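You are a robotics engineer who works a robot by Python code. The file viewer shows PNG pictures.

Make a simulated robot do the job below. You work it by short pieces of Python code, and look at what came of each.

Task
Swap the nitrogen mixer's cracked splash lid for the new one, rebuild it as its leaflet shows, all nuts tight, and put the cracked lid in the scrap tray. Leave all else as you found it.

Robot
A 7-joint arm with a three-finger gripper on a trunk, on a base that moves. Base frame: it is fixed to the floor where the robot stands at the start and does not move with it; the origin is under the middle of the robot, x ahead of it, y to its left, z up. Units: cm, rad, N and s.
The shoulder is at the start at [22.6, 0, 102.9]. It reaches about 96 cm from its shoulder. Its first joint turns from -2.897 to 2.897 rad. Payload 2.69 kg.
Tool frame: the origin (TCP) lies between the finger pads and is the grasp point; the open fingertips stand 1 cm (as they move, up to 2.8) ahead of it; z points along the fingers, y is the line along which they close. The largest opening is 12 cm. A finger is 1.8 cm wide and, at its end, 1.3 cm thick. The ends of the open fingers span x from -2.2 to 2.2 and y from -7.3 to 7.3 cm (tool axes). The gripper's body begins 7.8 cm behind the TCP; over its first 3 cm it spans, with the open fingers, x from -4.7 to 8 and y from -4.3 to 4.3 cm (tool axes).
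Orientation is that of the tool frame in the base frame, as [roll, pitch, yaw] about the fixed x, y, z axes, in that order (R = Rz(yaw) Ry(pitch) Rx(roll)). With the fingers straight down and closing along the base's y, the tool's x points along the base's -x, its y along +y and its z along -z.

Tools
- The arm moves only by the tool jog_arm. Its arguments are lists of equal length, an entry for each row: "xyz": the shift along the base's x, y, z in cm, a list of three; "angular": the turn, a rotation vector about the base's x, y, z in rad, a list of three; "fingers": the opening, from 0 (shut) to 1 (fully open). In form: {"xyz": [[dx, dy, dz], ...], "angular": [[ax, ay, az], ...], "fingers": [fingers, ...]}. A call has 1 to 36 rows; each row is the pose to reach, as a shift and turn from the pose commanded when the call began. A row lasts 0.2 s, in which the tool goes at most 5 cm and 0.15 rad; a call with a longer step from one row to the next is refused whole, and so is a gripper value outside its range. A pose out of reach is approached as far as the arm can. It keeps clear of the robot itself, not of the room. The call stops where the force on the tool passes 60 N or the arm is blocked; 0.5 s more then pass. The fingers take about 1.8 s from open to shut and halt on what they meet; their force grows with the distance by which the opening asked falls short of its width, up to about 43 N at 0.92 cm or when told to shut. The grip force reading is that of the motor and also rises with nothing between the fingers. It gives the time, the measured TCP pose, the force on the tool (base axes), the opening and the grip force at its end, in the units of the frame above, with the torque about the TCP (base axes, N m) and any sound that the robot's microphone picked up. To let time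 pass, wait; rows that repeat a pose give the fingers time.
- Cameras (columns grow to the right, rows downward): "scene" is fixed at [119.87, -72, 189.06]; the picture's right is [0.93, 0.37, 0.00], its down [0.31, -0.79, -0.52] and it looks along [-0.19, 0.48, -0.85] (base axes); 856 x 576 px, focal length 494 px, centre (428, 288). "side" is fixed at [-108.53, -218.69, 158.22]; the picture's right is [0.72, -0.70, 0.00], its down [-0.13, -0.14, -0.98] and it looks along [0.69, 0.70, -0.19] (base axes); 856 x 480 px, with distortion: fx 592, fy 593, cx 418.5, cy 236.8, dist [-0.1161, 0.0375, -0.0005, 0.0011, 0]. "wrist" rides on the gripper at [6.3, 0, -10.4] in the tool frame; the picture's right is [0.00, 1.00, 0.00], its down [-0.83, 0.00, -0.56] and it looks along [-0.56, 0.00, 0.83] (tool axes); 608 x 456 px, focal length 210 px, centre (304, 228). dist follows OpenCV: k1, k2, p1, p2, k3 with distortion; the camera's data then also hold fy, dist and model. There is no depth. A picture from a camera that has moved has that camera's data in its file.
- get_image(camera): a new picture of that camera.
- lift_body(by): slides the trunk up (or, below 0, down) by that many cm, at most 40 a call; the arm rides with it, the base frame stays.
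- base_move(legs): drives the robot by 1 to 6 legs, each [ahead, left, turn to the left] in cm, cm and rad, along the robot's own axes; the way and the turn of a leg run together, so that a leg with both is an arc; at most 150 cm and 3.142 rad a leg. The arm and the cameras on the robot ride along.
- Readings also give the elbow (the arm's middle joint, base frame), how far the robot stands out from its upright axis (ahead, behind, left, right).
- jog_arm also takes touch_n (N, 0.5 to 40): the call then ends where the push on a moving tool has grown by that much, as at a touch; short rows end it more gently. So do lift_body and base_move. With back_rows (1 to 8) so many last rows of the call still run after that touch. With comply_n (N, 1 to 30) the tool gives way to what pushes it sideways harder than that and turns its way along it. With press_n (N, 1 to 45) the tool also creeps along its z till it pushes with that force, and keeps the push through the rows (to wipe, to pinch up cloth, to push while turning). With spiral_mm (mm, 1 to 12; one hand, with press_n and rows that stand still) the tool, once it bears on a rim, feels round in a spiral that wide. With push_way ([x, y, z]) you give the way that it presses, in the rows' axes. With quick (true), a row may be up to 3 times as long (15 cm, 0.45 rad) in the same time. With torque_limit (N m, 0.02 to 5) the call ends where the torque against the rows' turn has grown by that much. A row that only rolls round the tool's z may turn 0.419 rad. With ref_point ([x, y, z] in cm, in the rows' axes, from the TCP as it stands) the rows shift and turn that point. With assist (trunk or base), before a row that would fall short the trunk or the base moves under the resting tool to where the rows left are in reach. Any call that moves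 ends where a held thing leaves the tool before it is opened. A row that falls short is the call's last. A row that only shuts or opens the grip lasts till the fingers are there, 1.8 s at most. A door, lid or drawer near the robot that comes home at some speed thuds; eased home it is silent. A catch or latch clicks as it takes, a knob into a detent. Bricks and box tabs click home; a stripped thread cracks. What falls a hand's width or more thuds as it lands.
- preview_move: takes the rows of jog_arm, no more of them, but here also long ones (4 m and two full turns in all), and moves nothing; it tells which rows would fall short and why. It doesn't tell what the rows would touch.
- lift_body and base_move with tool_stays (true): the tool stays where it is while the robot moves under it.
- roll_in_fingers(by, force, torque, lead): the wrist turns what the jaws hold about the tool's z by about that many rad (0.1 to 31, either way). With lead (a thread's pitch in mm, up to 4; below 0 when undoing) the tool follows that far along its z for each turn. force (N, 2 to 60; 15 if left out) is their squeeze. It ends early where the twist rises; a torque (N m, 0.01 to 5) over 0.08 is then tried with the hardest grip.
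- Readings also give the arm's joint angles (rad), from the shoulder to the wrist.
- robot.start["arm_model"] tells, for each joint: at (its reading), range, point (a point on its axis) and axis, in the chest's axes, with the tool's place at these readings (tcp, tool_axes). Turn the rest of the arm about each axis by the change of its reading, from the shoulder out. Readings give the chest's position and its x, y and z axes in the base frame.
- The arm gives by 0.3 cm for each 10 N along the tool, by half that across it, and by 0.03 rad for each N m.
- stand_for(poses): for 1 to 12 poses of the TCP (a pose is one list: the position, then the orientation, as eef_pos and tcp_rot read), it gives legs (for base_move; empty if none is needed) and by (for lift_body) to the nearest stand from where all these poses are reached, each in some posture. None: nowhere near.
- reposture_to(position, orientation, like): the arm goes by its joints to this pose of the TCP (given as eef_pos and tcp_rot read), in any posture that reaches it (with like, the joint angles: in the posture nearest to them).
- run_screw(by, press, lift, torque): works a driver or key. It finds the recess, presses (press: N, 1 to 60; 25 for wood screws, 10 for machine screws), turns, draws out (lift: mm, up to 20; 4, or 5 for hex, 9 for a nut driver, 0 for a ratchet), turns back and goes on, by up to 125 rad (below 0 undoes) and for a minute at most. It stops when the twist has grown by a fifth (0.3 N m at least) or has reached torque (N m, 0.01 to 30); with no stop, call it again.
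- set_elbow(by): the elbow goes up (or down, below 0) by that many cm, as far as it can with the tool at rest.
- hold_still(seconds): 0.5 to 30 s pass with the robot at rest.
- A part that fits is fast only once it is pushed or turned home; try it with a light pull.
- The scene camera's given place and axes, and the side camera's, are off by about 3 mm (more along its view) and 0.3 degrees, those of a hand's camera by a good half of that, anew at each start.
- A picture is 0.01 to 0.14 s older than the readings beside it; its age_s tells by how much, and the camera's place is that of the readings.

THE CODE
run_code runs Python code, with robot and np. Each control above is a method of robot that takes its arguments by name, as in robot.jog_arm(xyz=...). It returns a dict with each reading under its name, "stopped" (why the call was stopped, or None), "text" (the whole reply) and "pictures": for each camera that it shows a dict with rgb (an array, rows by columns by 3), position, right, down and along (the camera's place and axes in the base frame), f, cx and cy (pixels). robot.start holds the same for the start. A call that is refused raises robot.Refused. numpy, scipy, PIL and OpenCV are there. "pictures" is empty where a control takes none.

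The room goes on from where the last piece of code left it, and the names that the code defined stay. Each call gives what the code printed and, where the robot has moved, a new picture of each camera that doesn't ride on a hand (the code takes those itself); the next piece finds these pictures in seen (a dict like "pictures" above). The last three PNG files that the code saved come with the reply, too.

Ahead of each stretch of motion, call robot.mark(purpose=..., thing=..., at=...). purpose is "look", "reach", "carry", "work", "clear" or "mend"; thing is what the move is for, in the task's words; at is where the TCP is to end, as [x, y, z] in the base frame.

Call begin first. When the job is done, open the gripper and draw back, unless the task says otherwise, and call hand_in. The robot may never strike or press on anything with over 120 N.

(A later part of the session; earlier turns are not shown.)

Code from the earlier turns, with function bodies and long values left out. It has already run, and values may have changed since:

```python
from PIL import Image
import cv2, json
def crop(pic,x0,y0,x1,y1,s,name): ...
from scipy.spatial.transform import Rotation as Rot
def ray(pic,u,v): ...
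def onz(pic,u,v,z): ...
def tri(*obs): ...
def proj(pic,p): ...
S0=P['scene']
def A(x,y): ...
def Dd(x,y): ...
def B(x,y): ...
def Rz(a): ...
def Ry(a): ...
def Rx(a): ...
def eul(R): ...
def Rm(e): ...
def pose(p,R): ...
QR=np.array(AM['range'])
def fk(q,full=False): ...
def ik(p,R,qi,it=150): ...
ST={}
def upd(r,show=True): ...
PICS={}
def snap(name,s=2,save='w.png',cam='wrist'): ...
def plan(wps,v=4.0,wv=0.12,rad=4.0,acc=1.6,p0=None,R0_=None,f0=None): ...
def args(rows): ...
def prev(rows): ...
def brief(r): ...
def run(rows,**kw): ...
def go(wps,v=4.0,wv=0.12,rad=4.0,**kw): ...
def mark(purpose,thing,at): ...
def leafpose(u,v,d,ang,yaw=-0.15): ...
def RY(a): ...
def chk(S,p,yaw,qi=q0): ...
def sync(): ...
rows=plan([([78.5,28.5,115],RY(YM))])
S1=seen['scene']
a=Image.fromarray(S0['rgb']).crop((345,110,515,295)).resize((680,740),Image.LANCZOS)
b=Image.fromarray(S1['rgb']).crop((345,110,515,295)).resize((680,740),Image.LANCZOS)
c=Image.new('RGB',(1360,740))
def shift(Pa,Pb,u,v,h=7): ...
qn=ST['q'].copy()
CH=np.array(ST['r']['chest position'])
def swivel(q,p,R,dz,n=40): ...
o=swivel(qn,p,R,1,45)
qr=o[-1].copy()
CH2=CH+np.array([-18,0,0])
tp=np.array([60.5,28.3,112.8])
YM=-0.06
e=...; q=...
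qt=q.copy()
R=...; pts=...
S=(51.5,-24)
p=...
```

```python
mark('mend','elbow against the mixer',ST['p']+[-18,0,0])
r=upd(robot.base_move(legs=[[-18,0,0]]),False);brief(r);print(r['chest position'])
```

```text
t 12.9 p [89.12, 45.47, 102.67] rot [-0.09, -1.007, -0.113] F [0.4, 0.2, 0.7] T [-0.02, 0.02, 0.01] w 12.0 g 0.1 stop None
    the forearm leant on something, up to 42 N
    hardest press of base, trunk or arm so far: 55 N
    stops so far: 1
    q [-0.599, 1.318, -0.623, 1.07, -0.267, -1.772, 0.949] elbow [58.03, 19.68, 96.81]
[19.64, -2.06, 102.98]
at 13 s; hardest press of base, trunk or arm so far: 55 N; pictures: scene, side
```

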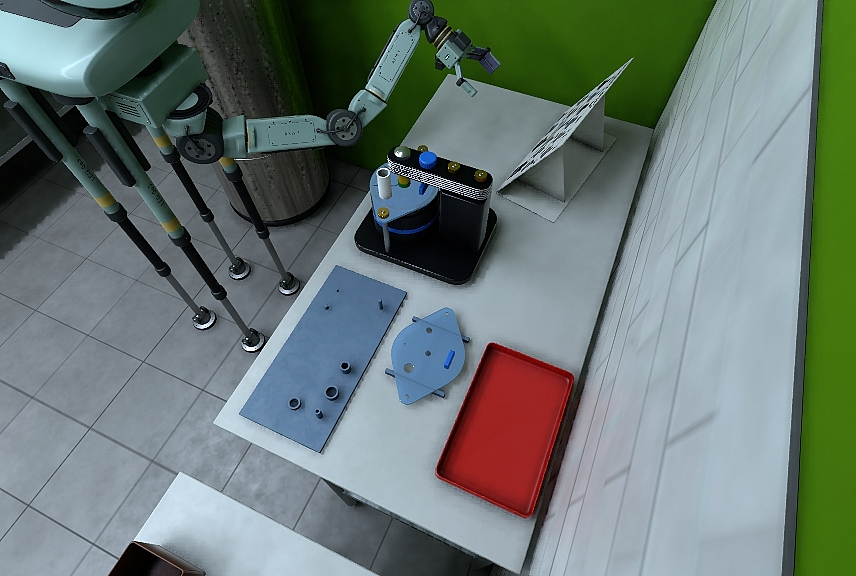

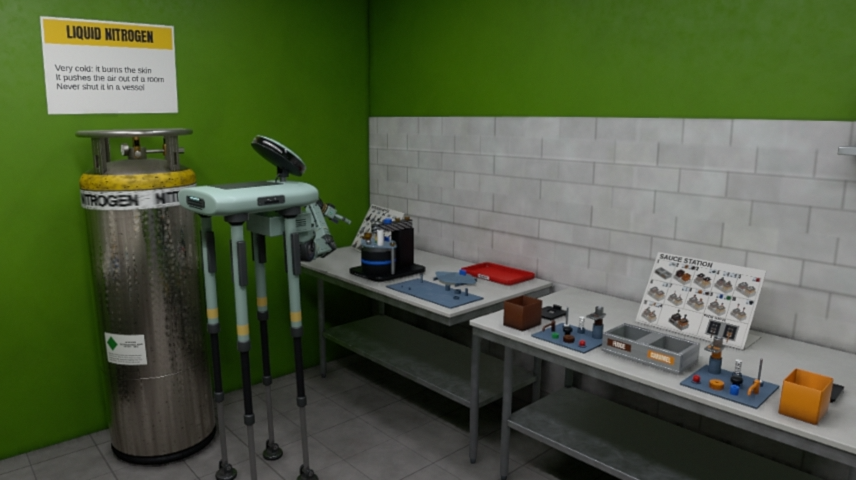

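```python
S2=seen['scene']
for n,(u,v) in dict(blue=(428,159),nutB=(481,175),tube=(384,174),nutC=(384,212),corner=(457,282),corner2=(356,238)).items(): print(n,shift(S0,S2,u,v))
tp=np.array([59.0,28.3,112.8])
mark('mend','arm posture, elbow up on the right',tp)
r=upd(robot.reposture_to(position=tp.tolist(),orientation=eul(RY(-0.05)),like=[0.21,2.1,-1.13,1.66,2.16,-1.91,1.72]),False);brief(r)
sync()
w=snap('m1',2.5)
```

```text
blue (array([-0.25,  0.25]), 0.97)
nutB (array([-0.12,  0.12]), 0.9)
tube (array([-0.38,  0.75]), 0.87)
nutC (array([-0.25,  0.62]), 0.9)
corner (array([0.5 , 0.12]), 0.99)
corner2 (array([-0.25,  0.62]), 0.95)
t 16.6 p [58.97, 28.23, 112.72] rot [-0.003, 0.0, -0.049] F [-0.3, -0.8, -0.1] T [0.0, 0.0, 0.0] w 12.0 g 0.1 stop None
    hardest press of base, trunk or arm so far: 55 N
    stops so far: 1
    q [0.202, 2.098, -1.115, 1.658, 2.173, -1.913, 1.733] elbow [59.63, -4.97, 122.4]
at 17 s; hardest press of base, trunk or arm so far: 55 N; pictures: scene, side, w.png
```

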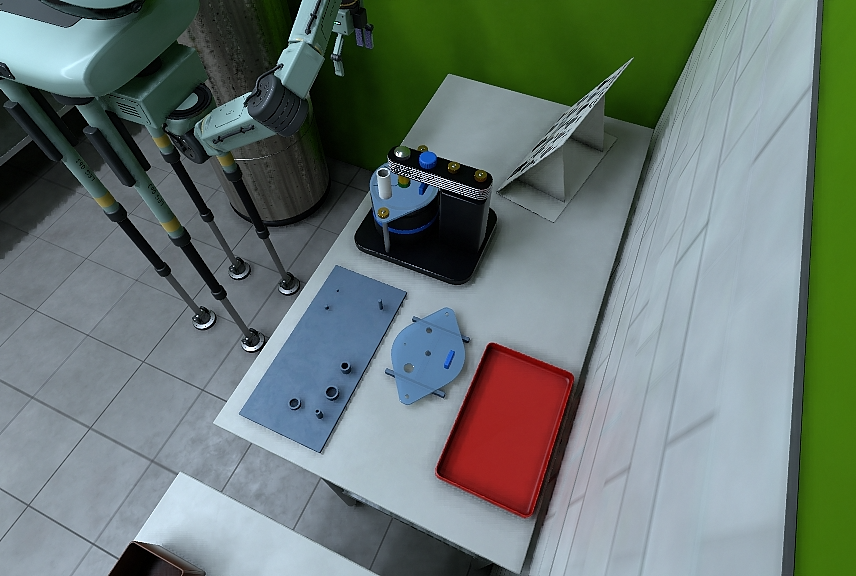

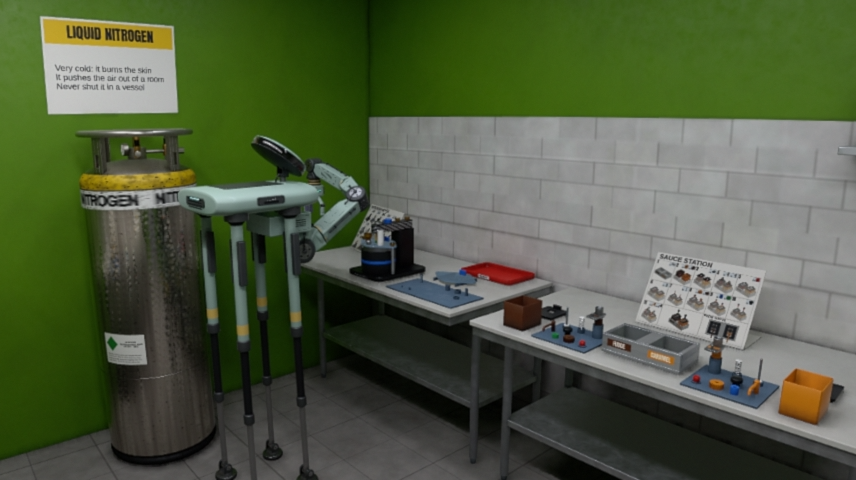

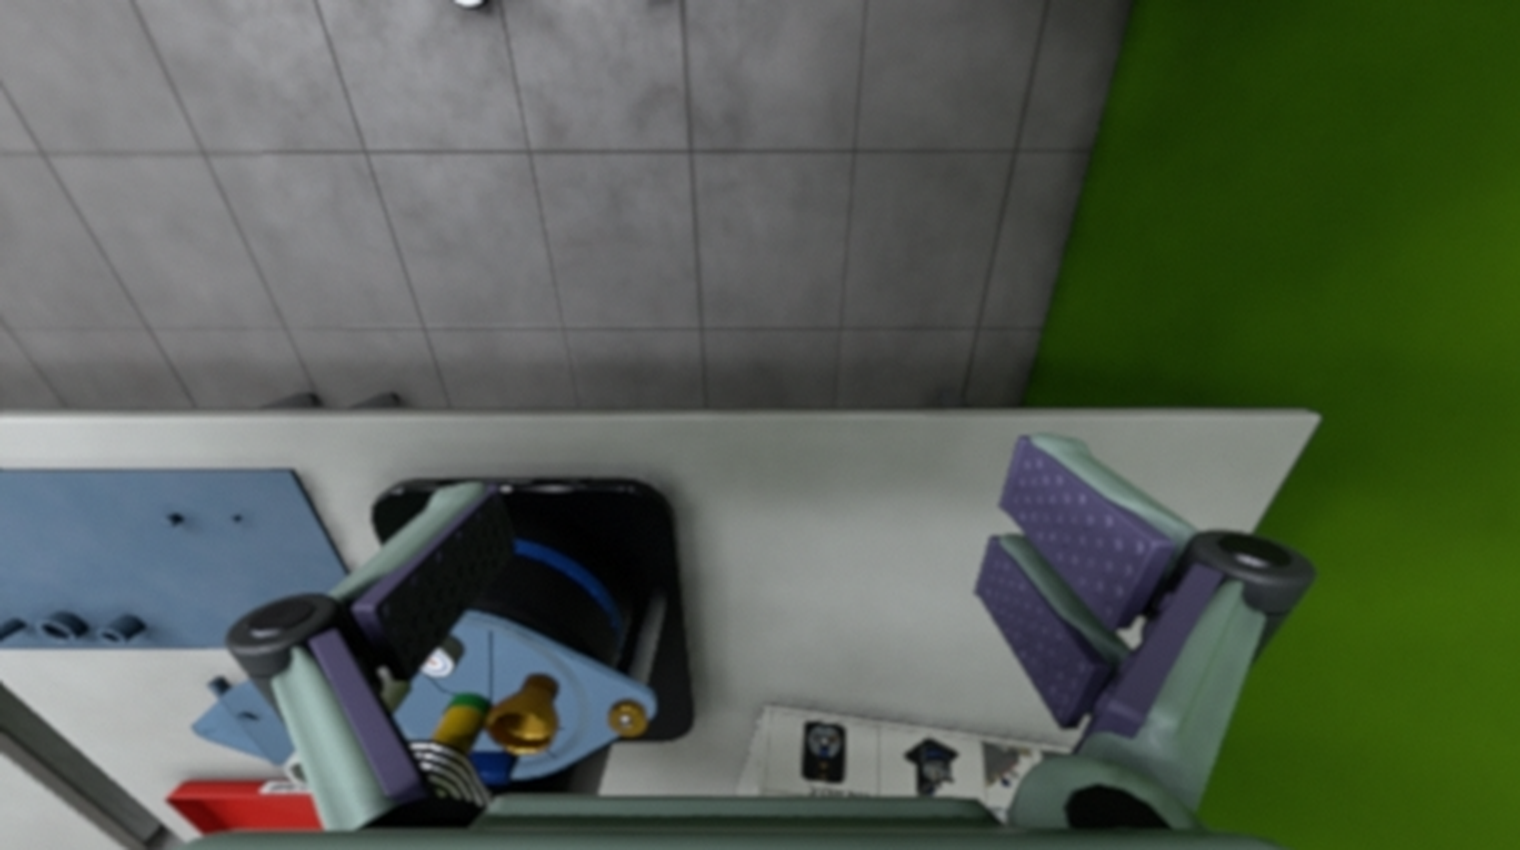

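```python
mark('reach','silver cap',ST['p']+[21.8,-22,0])
r=upd(robot.base_move(legs=[[21.8,-22,0]]),False);brief(r);print(r['chest position'],r['robot x, y, heading'])
sync()
w=snap('m2',2.5)
```

```text
t 19.1 p [80.41, 6.64, 112.98] rot [-0.001, -0.001, -0.047] F [-0.2, -0.6, 0.3] T [-0.02, 0.03, -0.01] w 12.0 g 0.0 stop None
    hardest press of base, trunk or arm so far: 55 N
    stops so far: 1
    q [0.202, 2.098, -1.115, 1.658, 2.173, -1.913, 1.733] elbow [81.33, -26.9, 122.38]
[41.11, -23.83, 102.99] [28.11, -23.52, 0.0]
at 19 s; hardest press of base, trunk or arm so far: 55 N; pictures: scene, side, w.png
```

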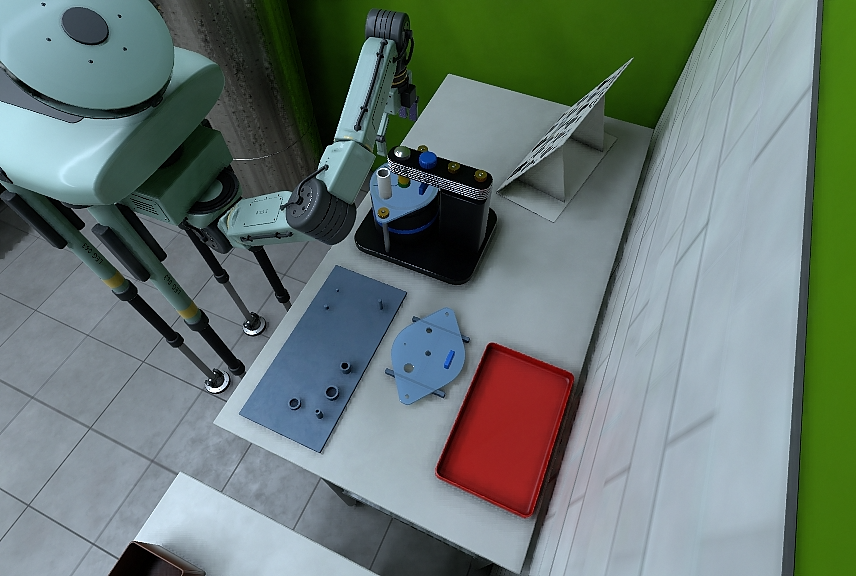

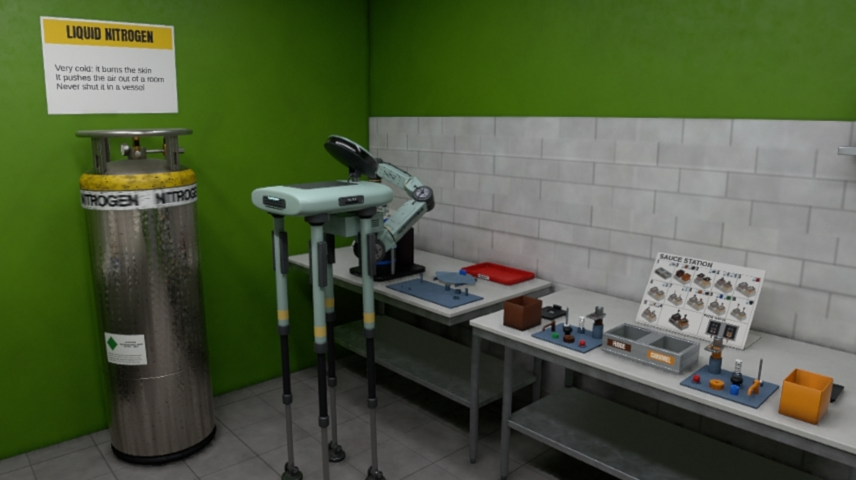

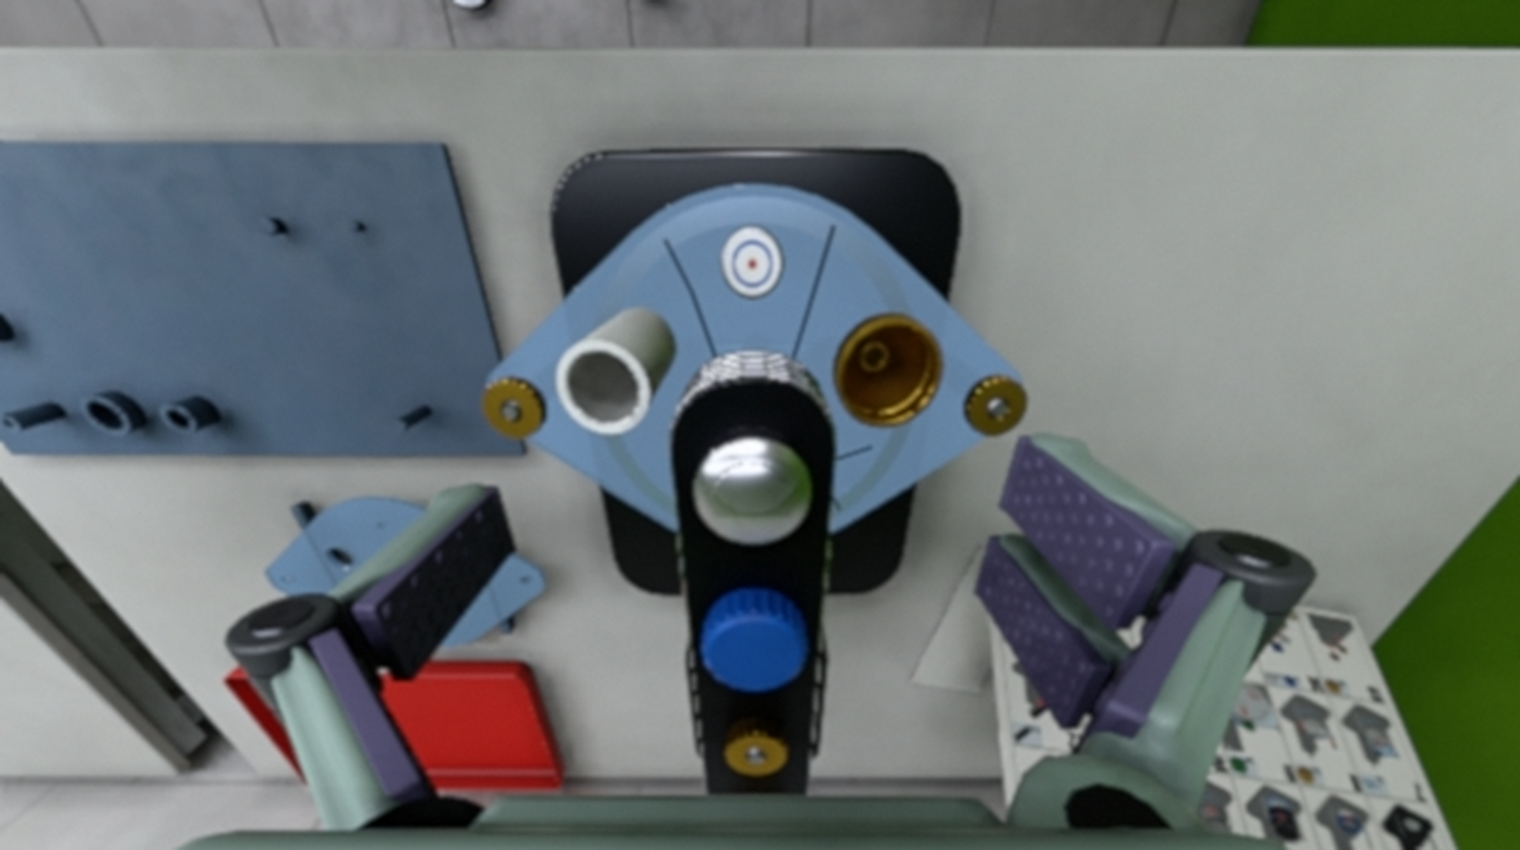

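```python
from PIL import ImageDraw
def zoom(pic,x0,y0,x1,y1,s,circles=(),pts=(),grid=10,gain=1.0):
    im=Image.fromarray(np.clip(255*(pic['rgb']/255.)**(1/gain),0,255).astype(np.uint8)).crop((x0,y0,x1,y1)).resize((int((x1-x0)*s),int((y1-y0)*s)),Image.BICUBIC)
    d=ImageDraw.Draw(im)
    if grid:
        for x in range(-(-x0//grid)*grid,x1,grid): d.line([((x-x0)*s,0),((x-x0)*s,8)],fill=(255,255,0)); d.text(((x-x0)*s+2,8),str(x),fill=(255,255,0))
        for y in range(-(-y0//grid)*grid,y1,grid): d.line([(0,(y-y0)*s),(8,(y-y0)*s)],fill=(255,255,0)); d.text((10,(y-y0)*s-4),str(y),fill=(255,255,0))
    for c in circles:
        for a in np.linspace(0,2*np.pi,40,endpoint=False):
            u,v=(proj(pic,[c[0]+c[3]*np.cos(a),c[1]+c[3]*np.sin(a),c[2]])-[x0,y0])*s
            d.ellipse([u-1,v-1,u+1,v+1],fill=(255,0,0))
    for p in pts:
        u,v=(proj(pic,p)-[x0,y0])*s; d.line([(u-6,v),(u+6,v)],fill=(255,0,255)); d.line([(u,v-6),(u,v+6)],fill=(255,0,255))
    return im
def side(*ims,name='a.png'):
    c=Image.new('RGB',(sum(i.width for i in ims),max(i.height for i in ims)));x=0
    for i in ims: c.paste(i,(x,0));x+=i.width
    c.save(name)
M2=PICS['m2'];M1=PICS['m1'];S3=seen['scene']
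print({a:b for a,b in M2.items() if a!='rgb'})
print(M2['R'].T@(M2['position']-M2['tcp']),M2['R'].T@M2['along'],M2['R'].T@M2['right'])
zoom(M2,185,80,425,320,6,gain=1.3).save('a.png')
zoom(S2,365,135,500,225,11,gain=1.3).save('b.png')
zoom(M1,150,235,280,330,9,gain=1.3).save('c.png')
```

```text
{'position': array([ 74.11,   6.97, 123.25]), 'right': array([ 0.04,  1.  , -0.  ]), 'down': array([ 0.83, -0.03,  0.56]), 'along': array([ 0.56, -0.02, -0.83]), 'f': 209.6, 'cx': 304.0, 'cy': 228.0, 'age_s': 0.107, 'tcp': array([ 80.41,   6.64, 112.98]), 'R': array([[-1.  ,  0.05,  0.  ],
       [ 0.05,  1.  , -0.  ],
       [-0.  , -0.  , -1.  ]])}
[  6.3    0.03 -10.28] [-0.56  0.    0.83] [0.01 1.   0.  ]
at 19 s; hardest press of base, trunk or arm so far: 55 N; pictures: a.png, b.png, c.png
```

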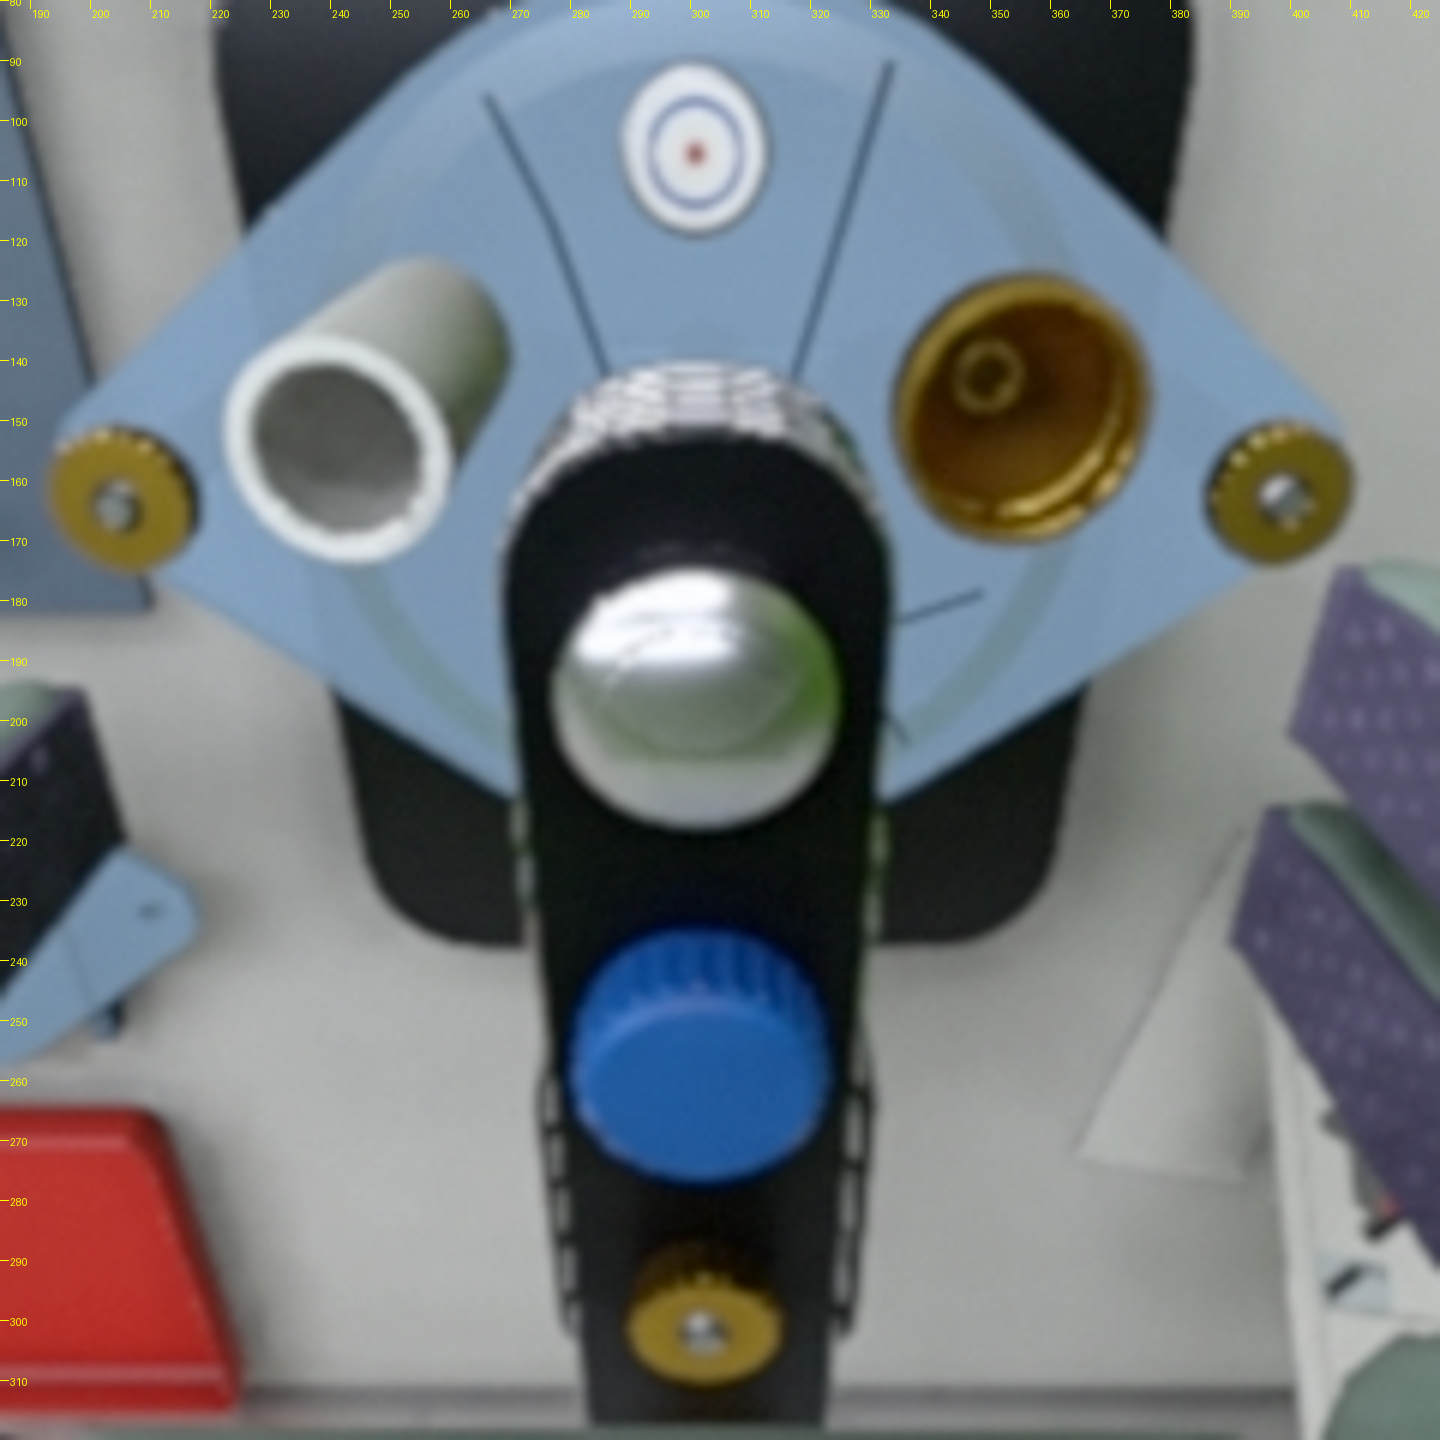

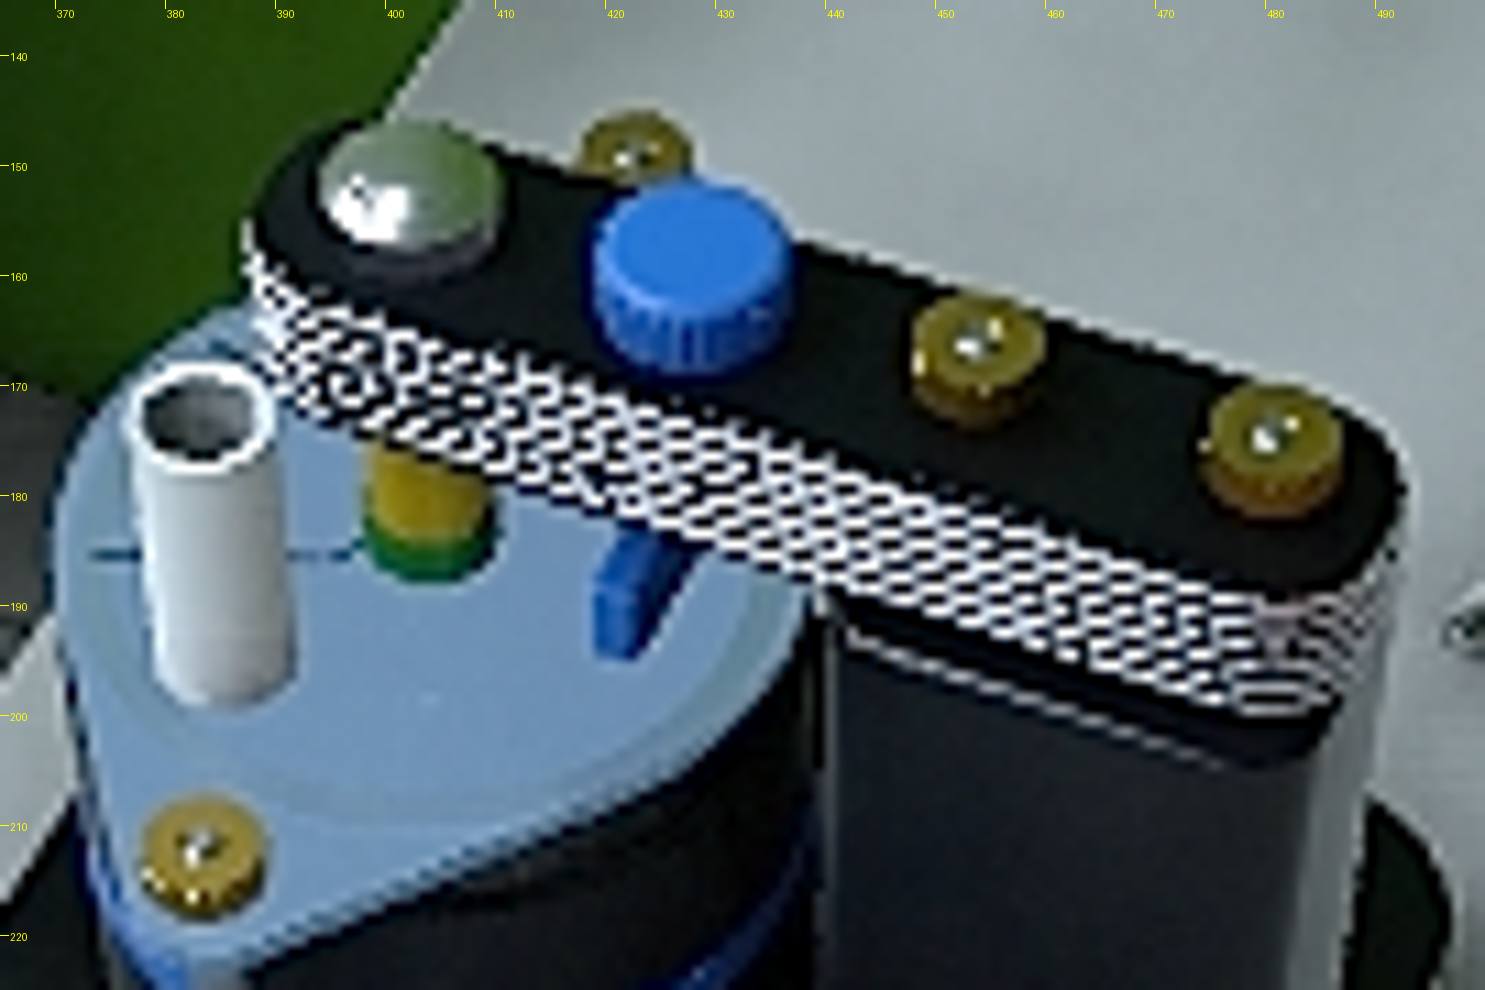

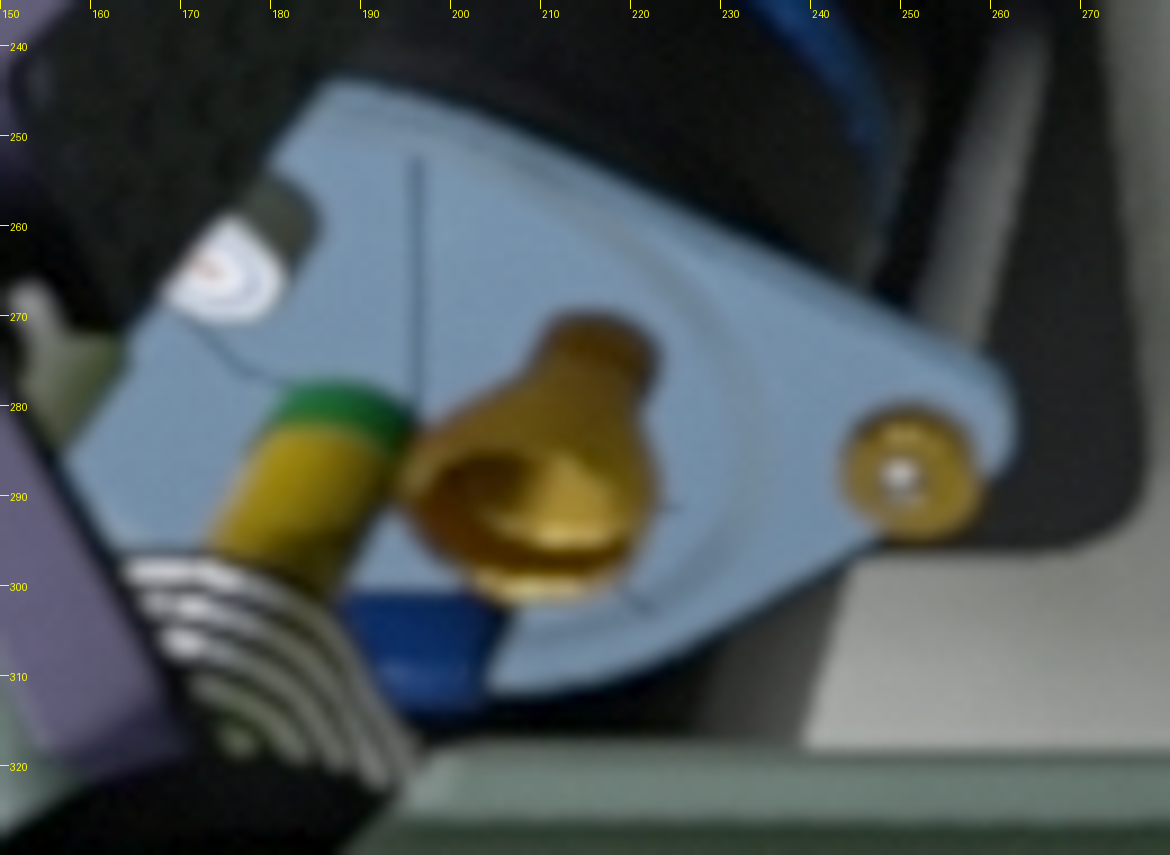

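```python
def m2(x,y): return (M2,185+x/6,80+y/6)
def s2(x,y): return (S2,365+x/11,135+y/11)
def m1(x,y): return (M1,150+x/9,235+y/9)
for n,o in dict(tube=[m2(337,450),s2(201,417)],nutC=[m2(120,505),s2(203,845)],nutD=[m2(1281,497),s2(637,156),m1(910,480)],nutD2=[m2(1281,497),m1(910,480)],nutA=[m2(705,1333),s2(980,340)],knob=[m2(702,1092),s2(693,245)],cap=[m2(697,700),s2(410,187)],probe=[m2(695,153),m1(207,268)],crack=[m2(890,62),m1(417,157)],crack2=[m2(487,93),s2(92,555)],funnel=[m2(1022,410),m1(527,520)]).items(): print(n,*tri(*o))
def circ(pic,pts,z):
    P_=np.array([onz(pic,u,v,z)[:2] for u,v in pts]);A_=np.c_[2*P_,np.ones(len(P_))];s=np.linalg.lstsq(A_,(P_**2).sum(1),rcond=None)[0]
    r=np.sqrt(s[2]+s[0]**2+s[1]**2);return np.array([s[0],s[1],z,r]),np.std(np.linalg.norm(P_-s[:2],axis=1))
f=lambda L:[m2(*a)[1:] for a in L]
print('cap',circ(M2,f([(553,700),(841,700),(697,569),(697,830)]),107.5))
print('knob',circ(M2,f([(577,1090),(828,1090),(702,1000),(702,1183)]),108.5))
print('nutA',circ(M2,f([(628,1333),(782,1333),(705,1284),(705,1385)]),108.1))
print('tube',circ(M2,f([(224,430),(451,470),(320,336),(355,563)]),105))
print('funnel',circ(M2,f([(893,425),(1152,395),(1037,272),(1008,546)]),103))
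print('probe',circ(M2,f([(621,150),(770,150),(695,62),(695,238)]),99.5))
print('headtop',onz(*m2(503,590),106.5),onz(*m2(892,590),106.5),onz(*m2(697,437),106.5))
# tool-frame camera
TC=dict(position=np.array([6.3,0,-10.4]),right=np.array([0,1.,0]),down=np.array([-0.8311,0,-0.5561]),along=np.array([-0.5561,0,0.8311]),f=209.6,cx=304.,cy=228.)
def onaxis(pic,u,v,k,val):
    o,d=ray(pic,u,v); return o+d*(val-o[k])/d[k]
for u,v,y in [(1020,437,6),(1000,505,6),(992,540,6),(977,593,6),(497,488,-6),(514,547,-6),(1062,727,6),(410,678,-6)]: print(onaxis(TC,u/2.5,v/2.5,1,y))
```

```text
tube [ 79.21   1.31 104.11] [0.38, 0.38]
nutC [81.59 -5.04 98.2 ] [0.4, 0.4]
nutD [82.35 17.93 97.96] [0.27, 0.51, 0.35]
nutD2 [81.94 17.77 98.22] [0.07, 0.07]
nutA [ 95.21   6.05 107.7 ] [0.2, 0.2]
knob [ 88.72   6.3  107.81] [0.21, 0.21]
cap [ 82.07   6.55 106.9 ] [0.28, 0.28]
probe [75.5  6.4 98.5] [0.17, 0.17]
crack [74.38  9.87 96.91] [0.14, 0.14]
crack2 [75.03  3.   96.62] [0.42, 0.42]
funnel [ 79.42  11.89 101.01] [0.05, 0.05]
cap (array([ 81.67,   6.39, 107.5 ,   1.97]), np.float64(0.006403344994041871))
knob (array([ 87.97,   6.19, 108.5 ,   1.98]), np.float64(0.013806082769436904))
nutA (array([ 94.54,   5.94, 108.1 ,   1.49]), np.float64(0.026706004163524973))
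tube (array([ 78.73,   1.39, 105.  ,   1.58]), np.float64(0.008058068431138836))
funnel (array([ 79.08,  11.48, 103.  ,   2.01]), np.float64(0.02608978874018445))
probe (array([75.56,  6.54, 99.5 ,  1.23]), np.float64(0.01288939529336249))
headtop [ 80.26   3.75 106.5 ] [ 80.47   9.13 106.5 ] [ 78.31   6.54 106.5 ]
[2.13 6.   1.36]
[0.37 6.   1.39]
[-0.59  6.    1.29]
[-2.29  6.    1.29]
[ 1.21 -6.    0.58]
[-0.34 -6.    0.53]
[-2.08  6.   -3.48]
[-0.23 -6.   -3.96]
at 19 s; hardest press of base, trunk or arm so far: 55 N; pictures: none, as the robot has not moved
```

```python
side(zoom(M1,135,180,220,285,9,gain=1.8),zoom(M1,380,165,480,300,8,gain=1.5),name='a.png')
side(zoom(PICS['L2'],135,180,220,285,9,gain=1.8),zoom(PICS['L2'],380,165,480,300,8,gain=1.5),name='b.png')
```

```text
at 19 s; hardest press of base, trunk or arm so far: 55 N; pictures: a.png, b.png
```

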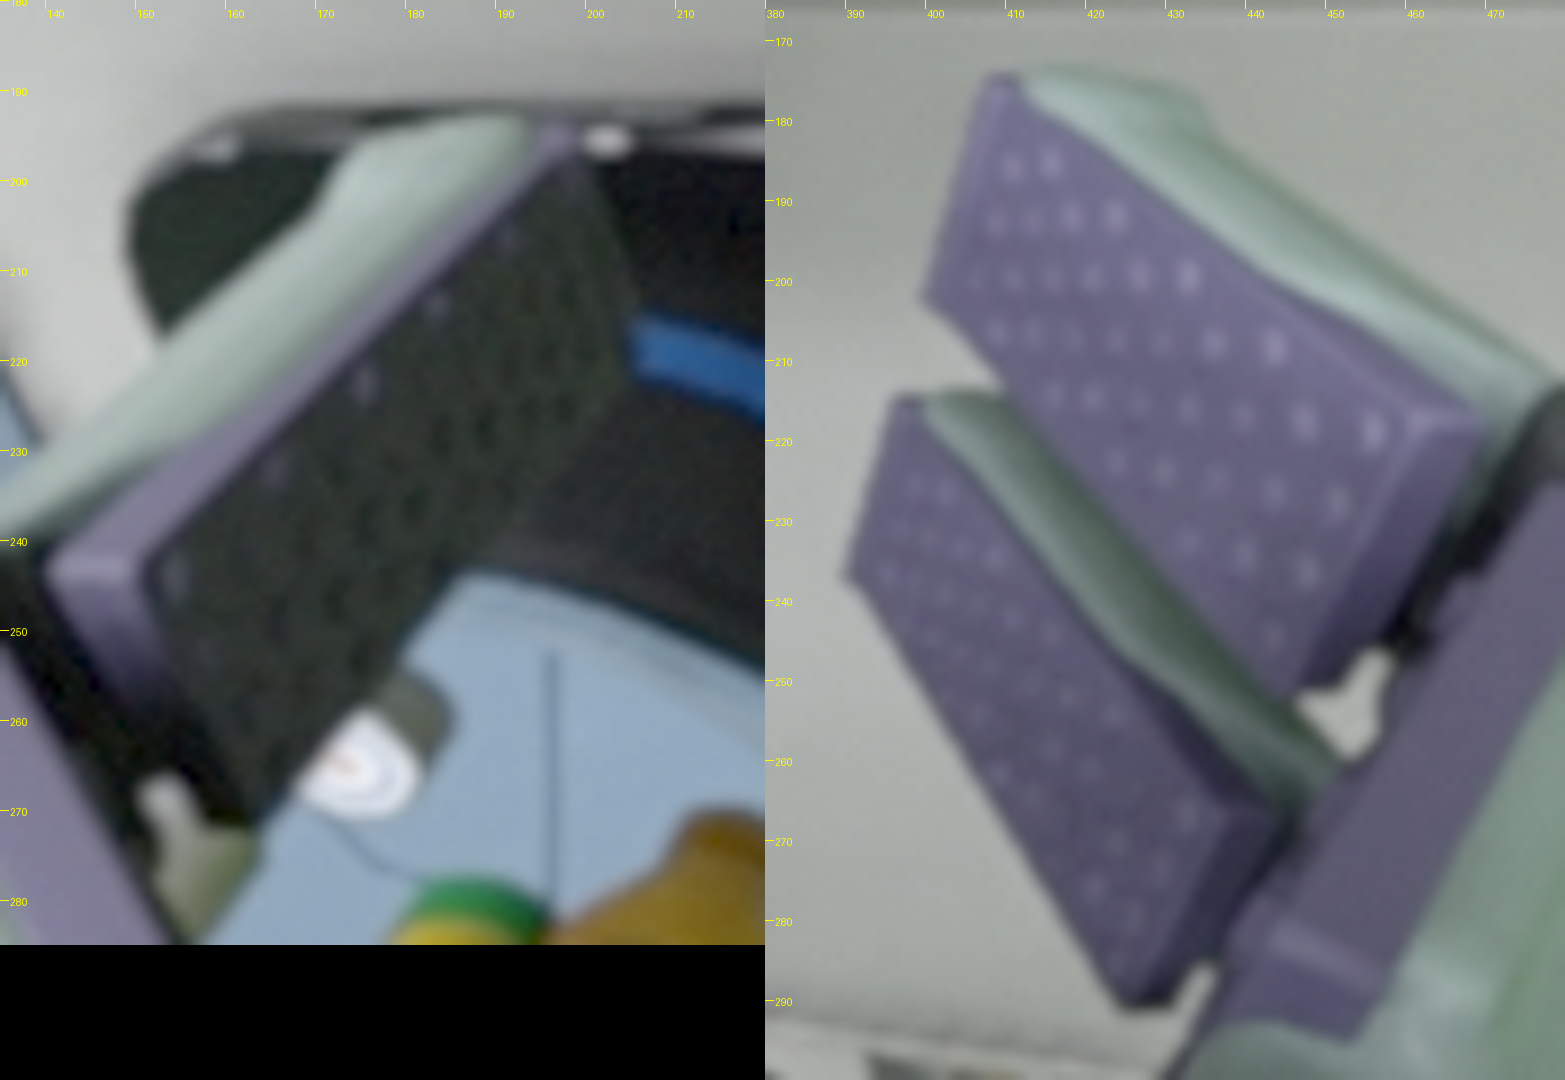

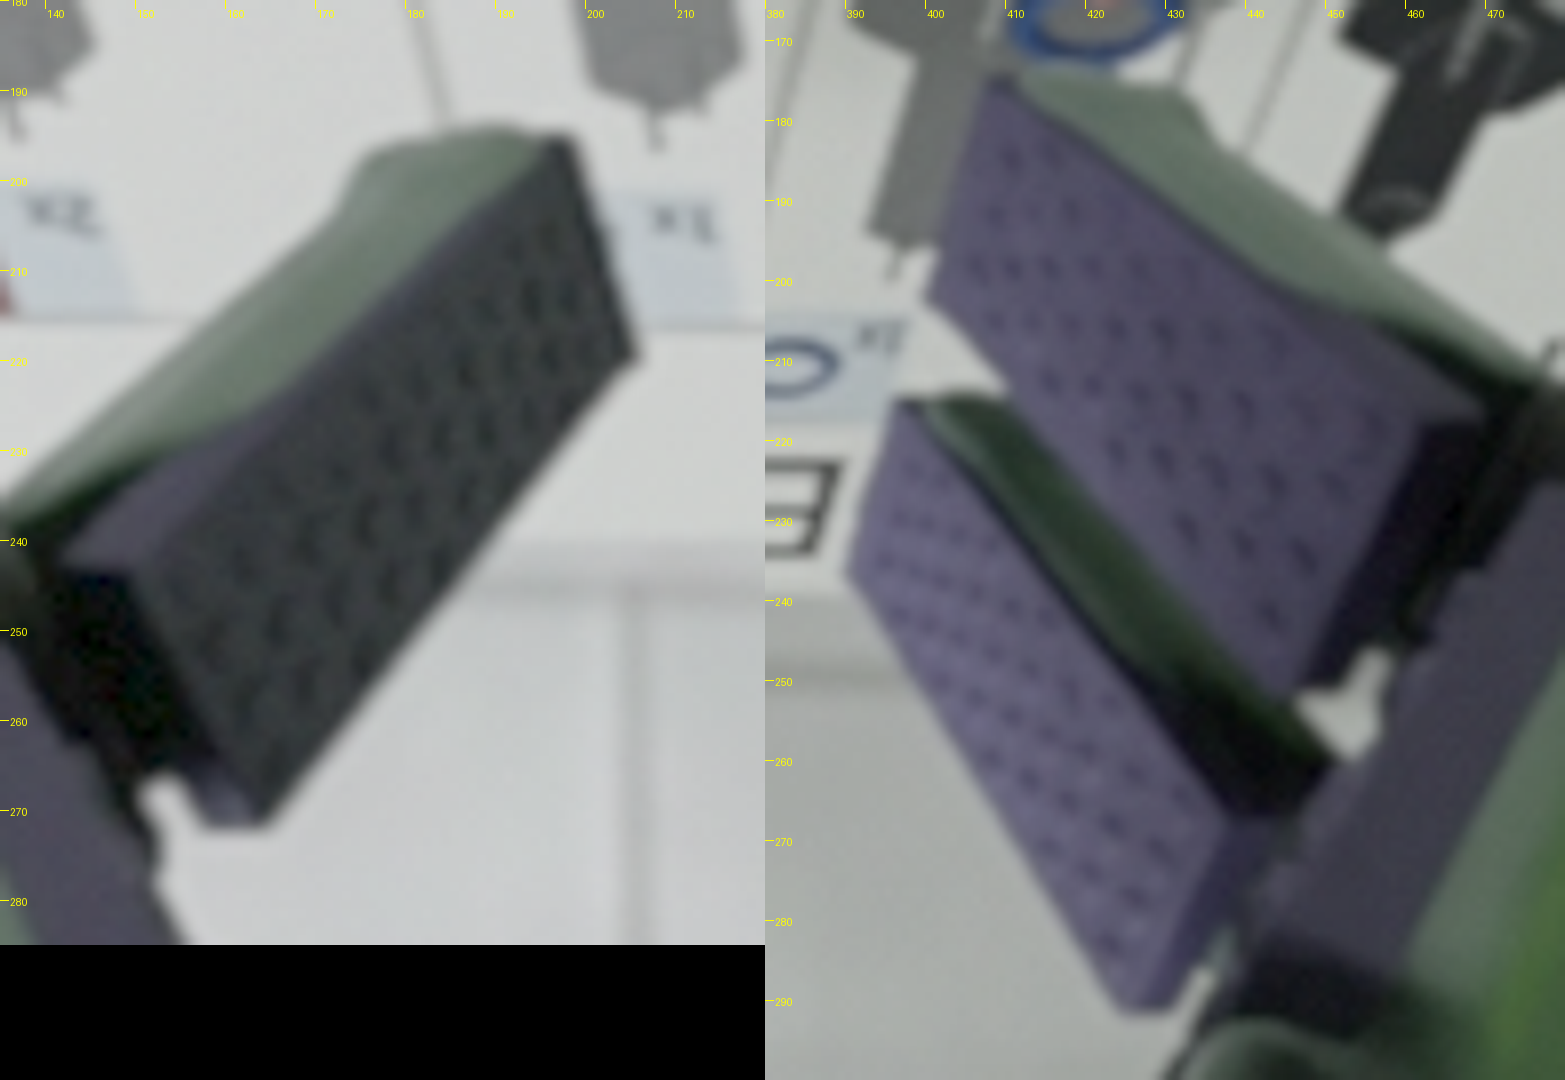

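```python
from scipy.optimize import least_squares
def tcam(x):
    dR=Rot.from_rotvec(x[3:6]).as_matrix()
    return dict(position=TC['position']+x[:3],right=dR@TC['right'],down=dR@TC['down'],along=dR@TC['along'],f=209.6,cx=304.,cy=228.)
th=lambda x,y:(135+x/9,180+y/9); fg=lambda x,y:(380+(x-765)/8,165+y/8)
FO=[(th(575,133),0,1,0),(th(641,360),0,-1,0),(th(137,572),0,1,1),(th(268,829),0,-1,1),(fg(985,74),1,1,0),(fg(921,298),1,-1,0),(fg(1412,420),1,1,1),(fg(895,397),-1,1,0),(fg(843,575),-1,-1,0),(fg(1222,818),-1,1,1),(fg(1120,1011),-1,-1,1)]
def fres(x,g):
    c=tcam(x);hw,hw2,cc,zt,zr,yy=g;r=[]
    for uv,k,s,rear in FO:
        r+=list((proj(c,[k*cc+s*(hw2 if rear else hw),yy if k else -yy,zr if rear else zt])-uv)/0.5)
    return r+[(zt-1.0)/0.05,(yy-6)/0.05]
def res(x): return np.r_[fres(x[:6],x[6:]),x[:3]/0.15,x[3:6]/0.003]
s=least_squares(res,np.r_[np.zeros(6),0.85,0.85,1.25,1,-3.5,6]);print(np.round(s.x,4).tolist(),s.fun)
XC=s.x[:6].copy();GP=s.x[6:].copy()
```

```text
[-0.2456, 0.1516, -0.0264, -0.0024, 0.0063, -0.0045, 0.8626, 0.8194, 1.2733, 1.0029, -3.6875, 6.0214] [-0.67 -0.6  -0.54 -0.95  0.45  0.6   0.56  1.54  1.28 -0.19  1.41 -0.49 -1.42  0.04  1.16 -1.56  1.39 -1.27 -1.89  0.19 -0.23  1.48  0.06  0.43
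 -1.64  1.01 -0.18 -0.79  2.09 -1.51]
at 19 s; hardest press of base, trunk or arm so far: 55 N; pictures: none, as the robot has not moved
```

```python
Mn=np.array([TC['right'],TC['down'],TC['along']]).T
for k,w in PICS.items():
    Mc=w['R'].T@np.array([w['right'],w['down'],w['along']]).T
    print(k,w['R'].T@(w['position']-w['tcp']),np.round(Rot.from_matrix(Mc@Mn.T).as_rotvec(),4).tolist())
for i in range(3):
    w=robot.get_image(camera='wrist')['pictures']['wrist'];print(w['position'],np.round(w['right'],4).tolist(),np.abs(w['rgb'].astype(int)-M2['rgb']).mean())
p,R=fk(ST['q']);print(p+ST['r']['chest position'],ST['p'])
```

```text
m0 [  6.48  -0.12 -10.4 ] [0.0002, 0.0018, -0.007]
L1 [  6.25  -0.18 -10.52] [-0.0004, 0.001, -0.0062]
L2 [  6.25   0.01 -10.36] [0.003, 0.0024, -0.0051]
m1 [  6.44  -0.09 -10.57] [-0.001, -0.0004, -0.0059]
m2 [  6.3    0.03 -10.28] [0.0022, 0.0, -0.0066]
[ 74.11   6.97 123.25] [0.04, 0.9992, -0.0028] 1.127350482840874
[ 74.11   6.97 123.25] [0.04, 0.9992, -0.0028] 0.928592211064943
[ 74.11   6.97 123.25] [0.04, 0.9992, -0.0028] 0.8312209045090797
[ 80.46   6.53 112.87] [ 80.41   6.64 112.98]
at 19 s; hardest press of base, trunk or arm so far: 55 N; pictures: none, as the robot has not moved
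```

```python
zoom(M2,0,45,220,195,7,gain=1.5).save('a.png')
zoom(M1,0,175,150,270,9,gain=1.5).save('b.png')
zoom(S2,275,255,420,435,7,gain=1.5).save('c.png')
```

```text
at 19 s; hardest press of base, trunk or arm so far: 55 N; pictures: a.png, b.png, c.png
```

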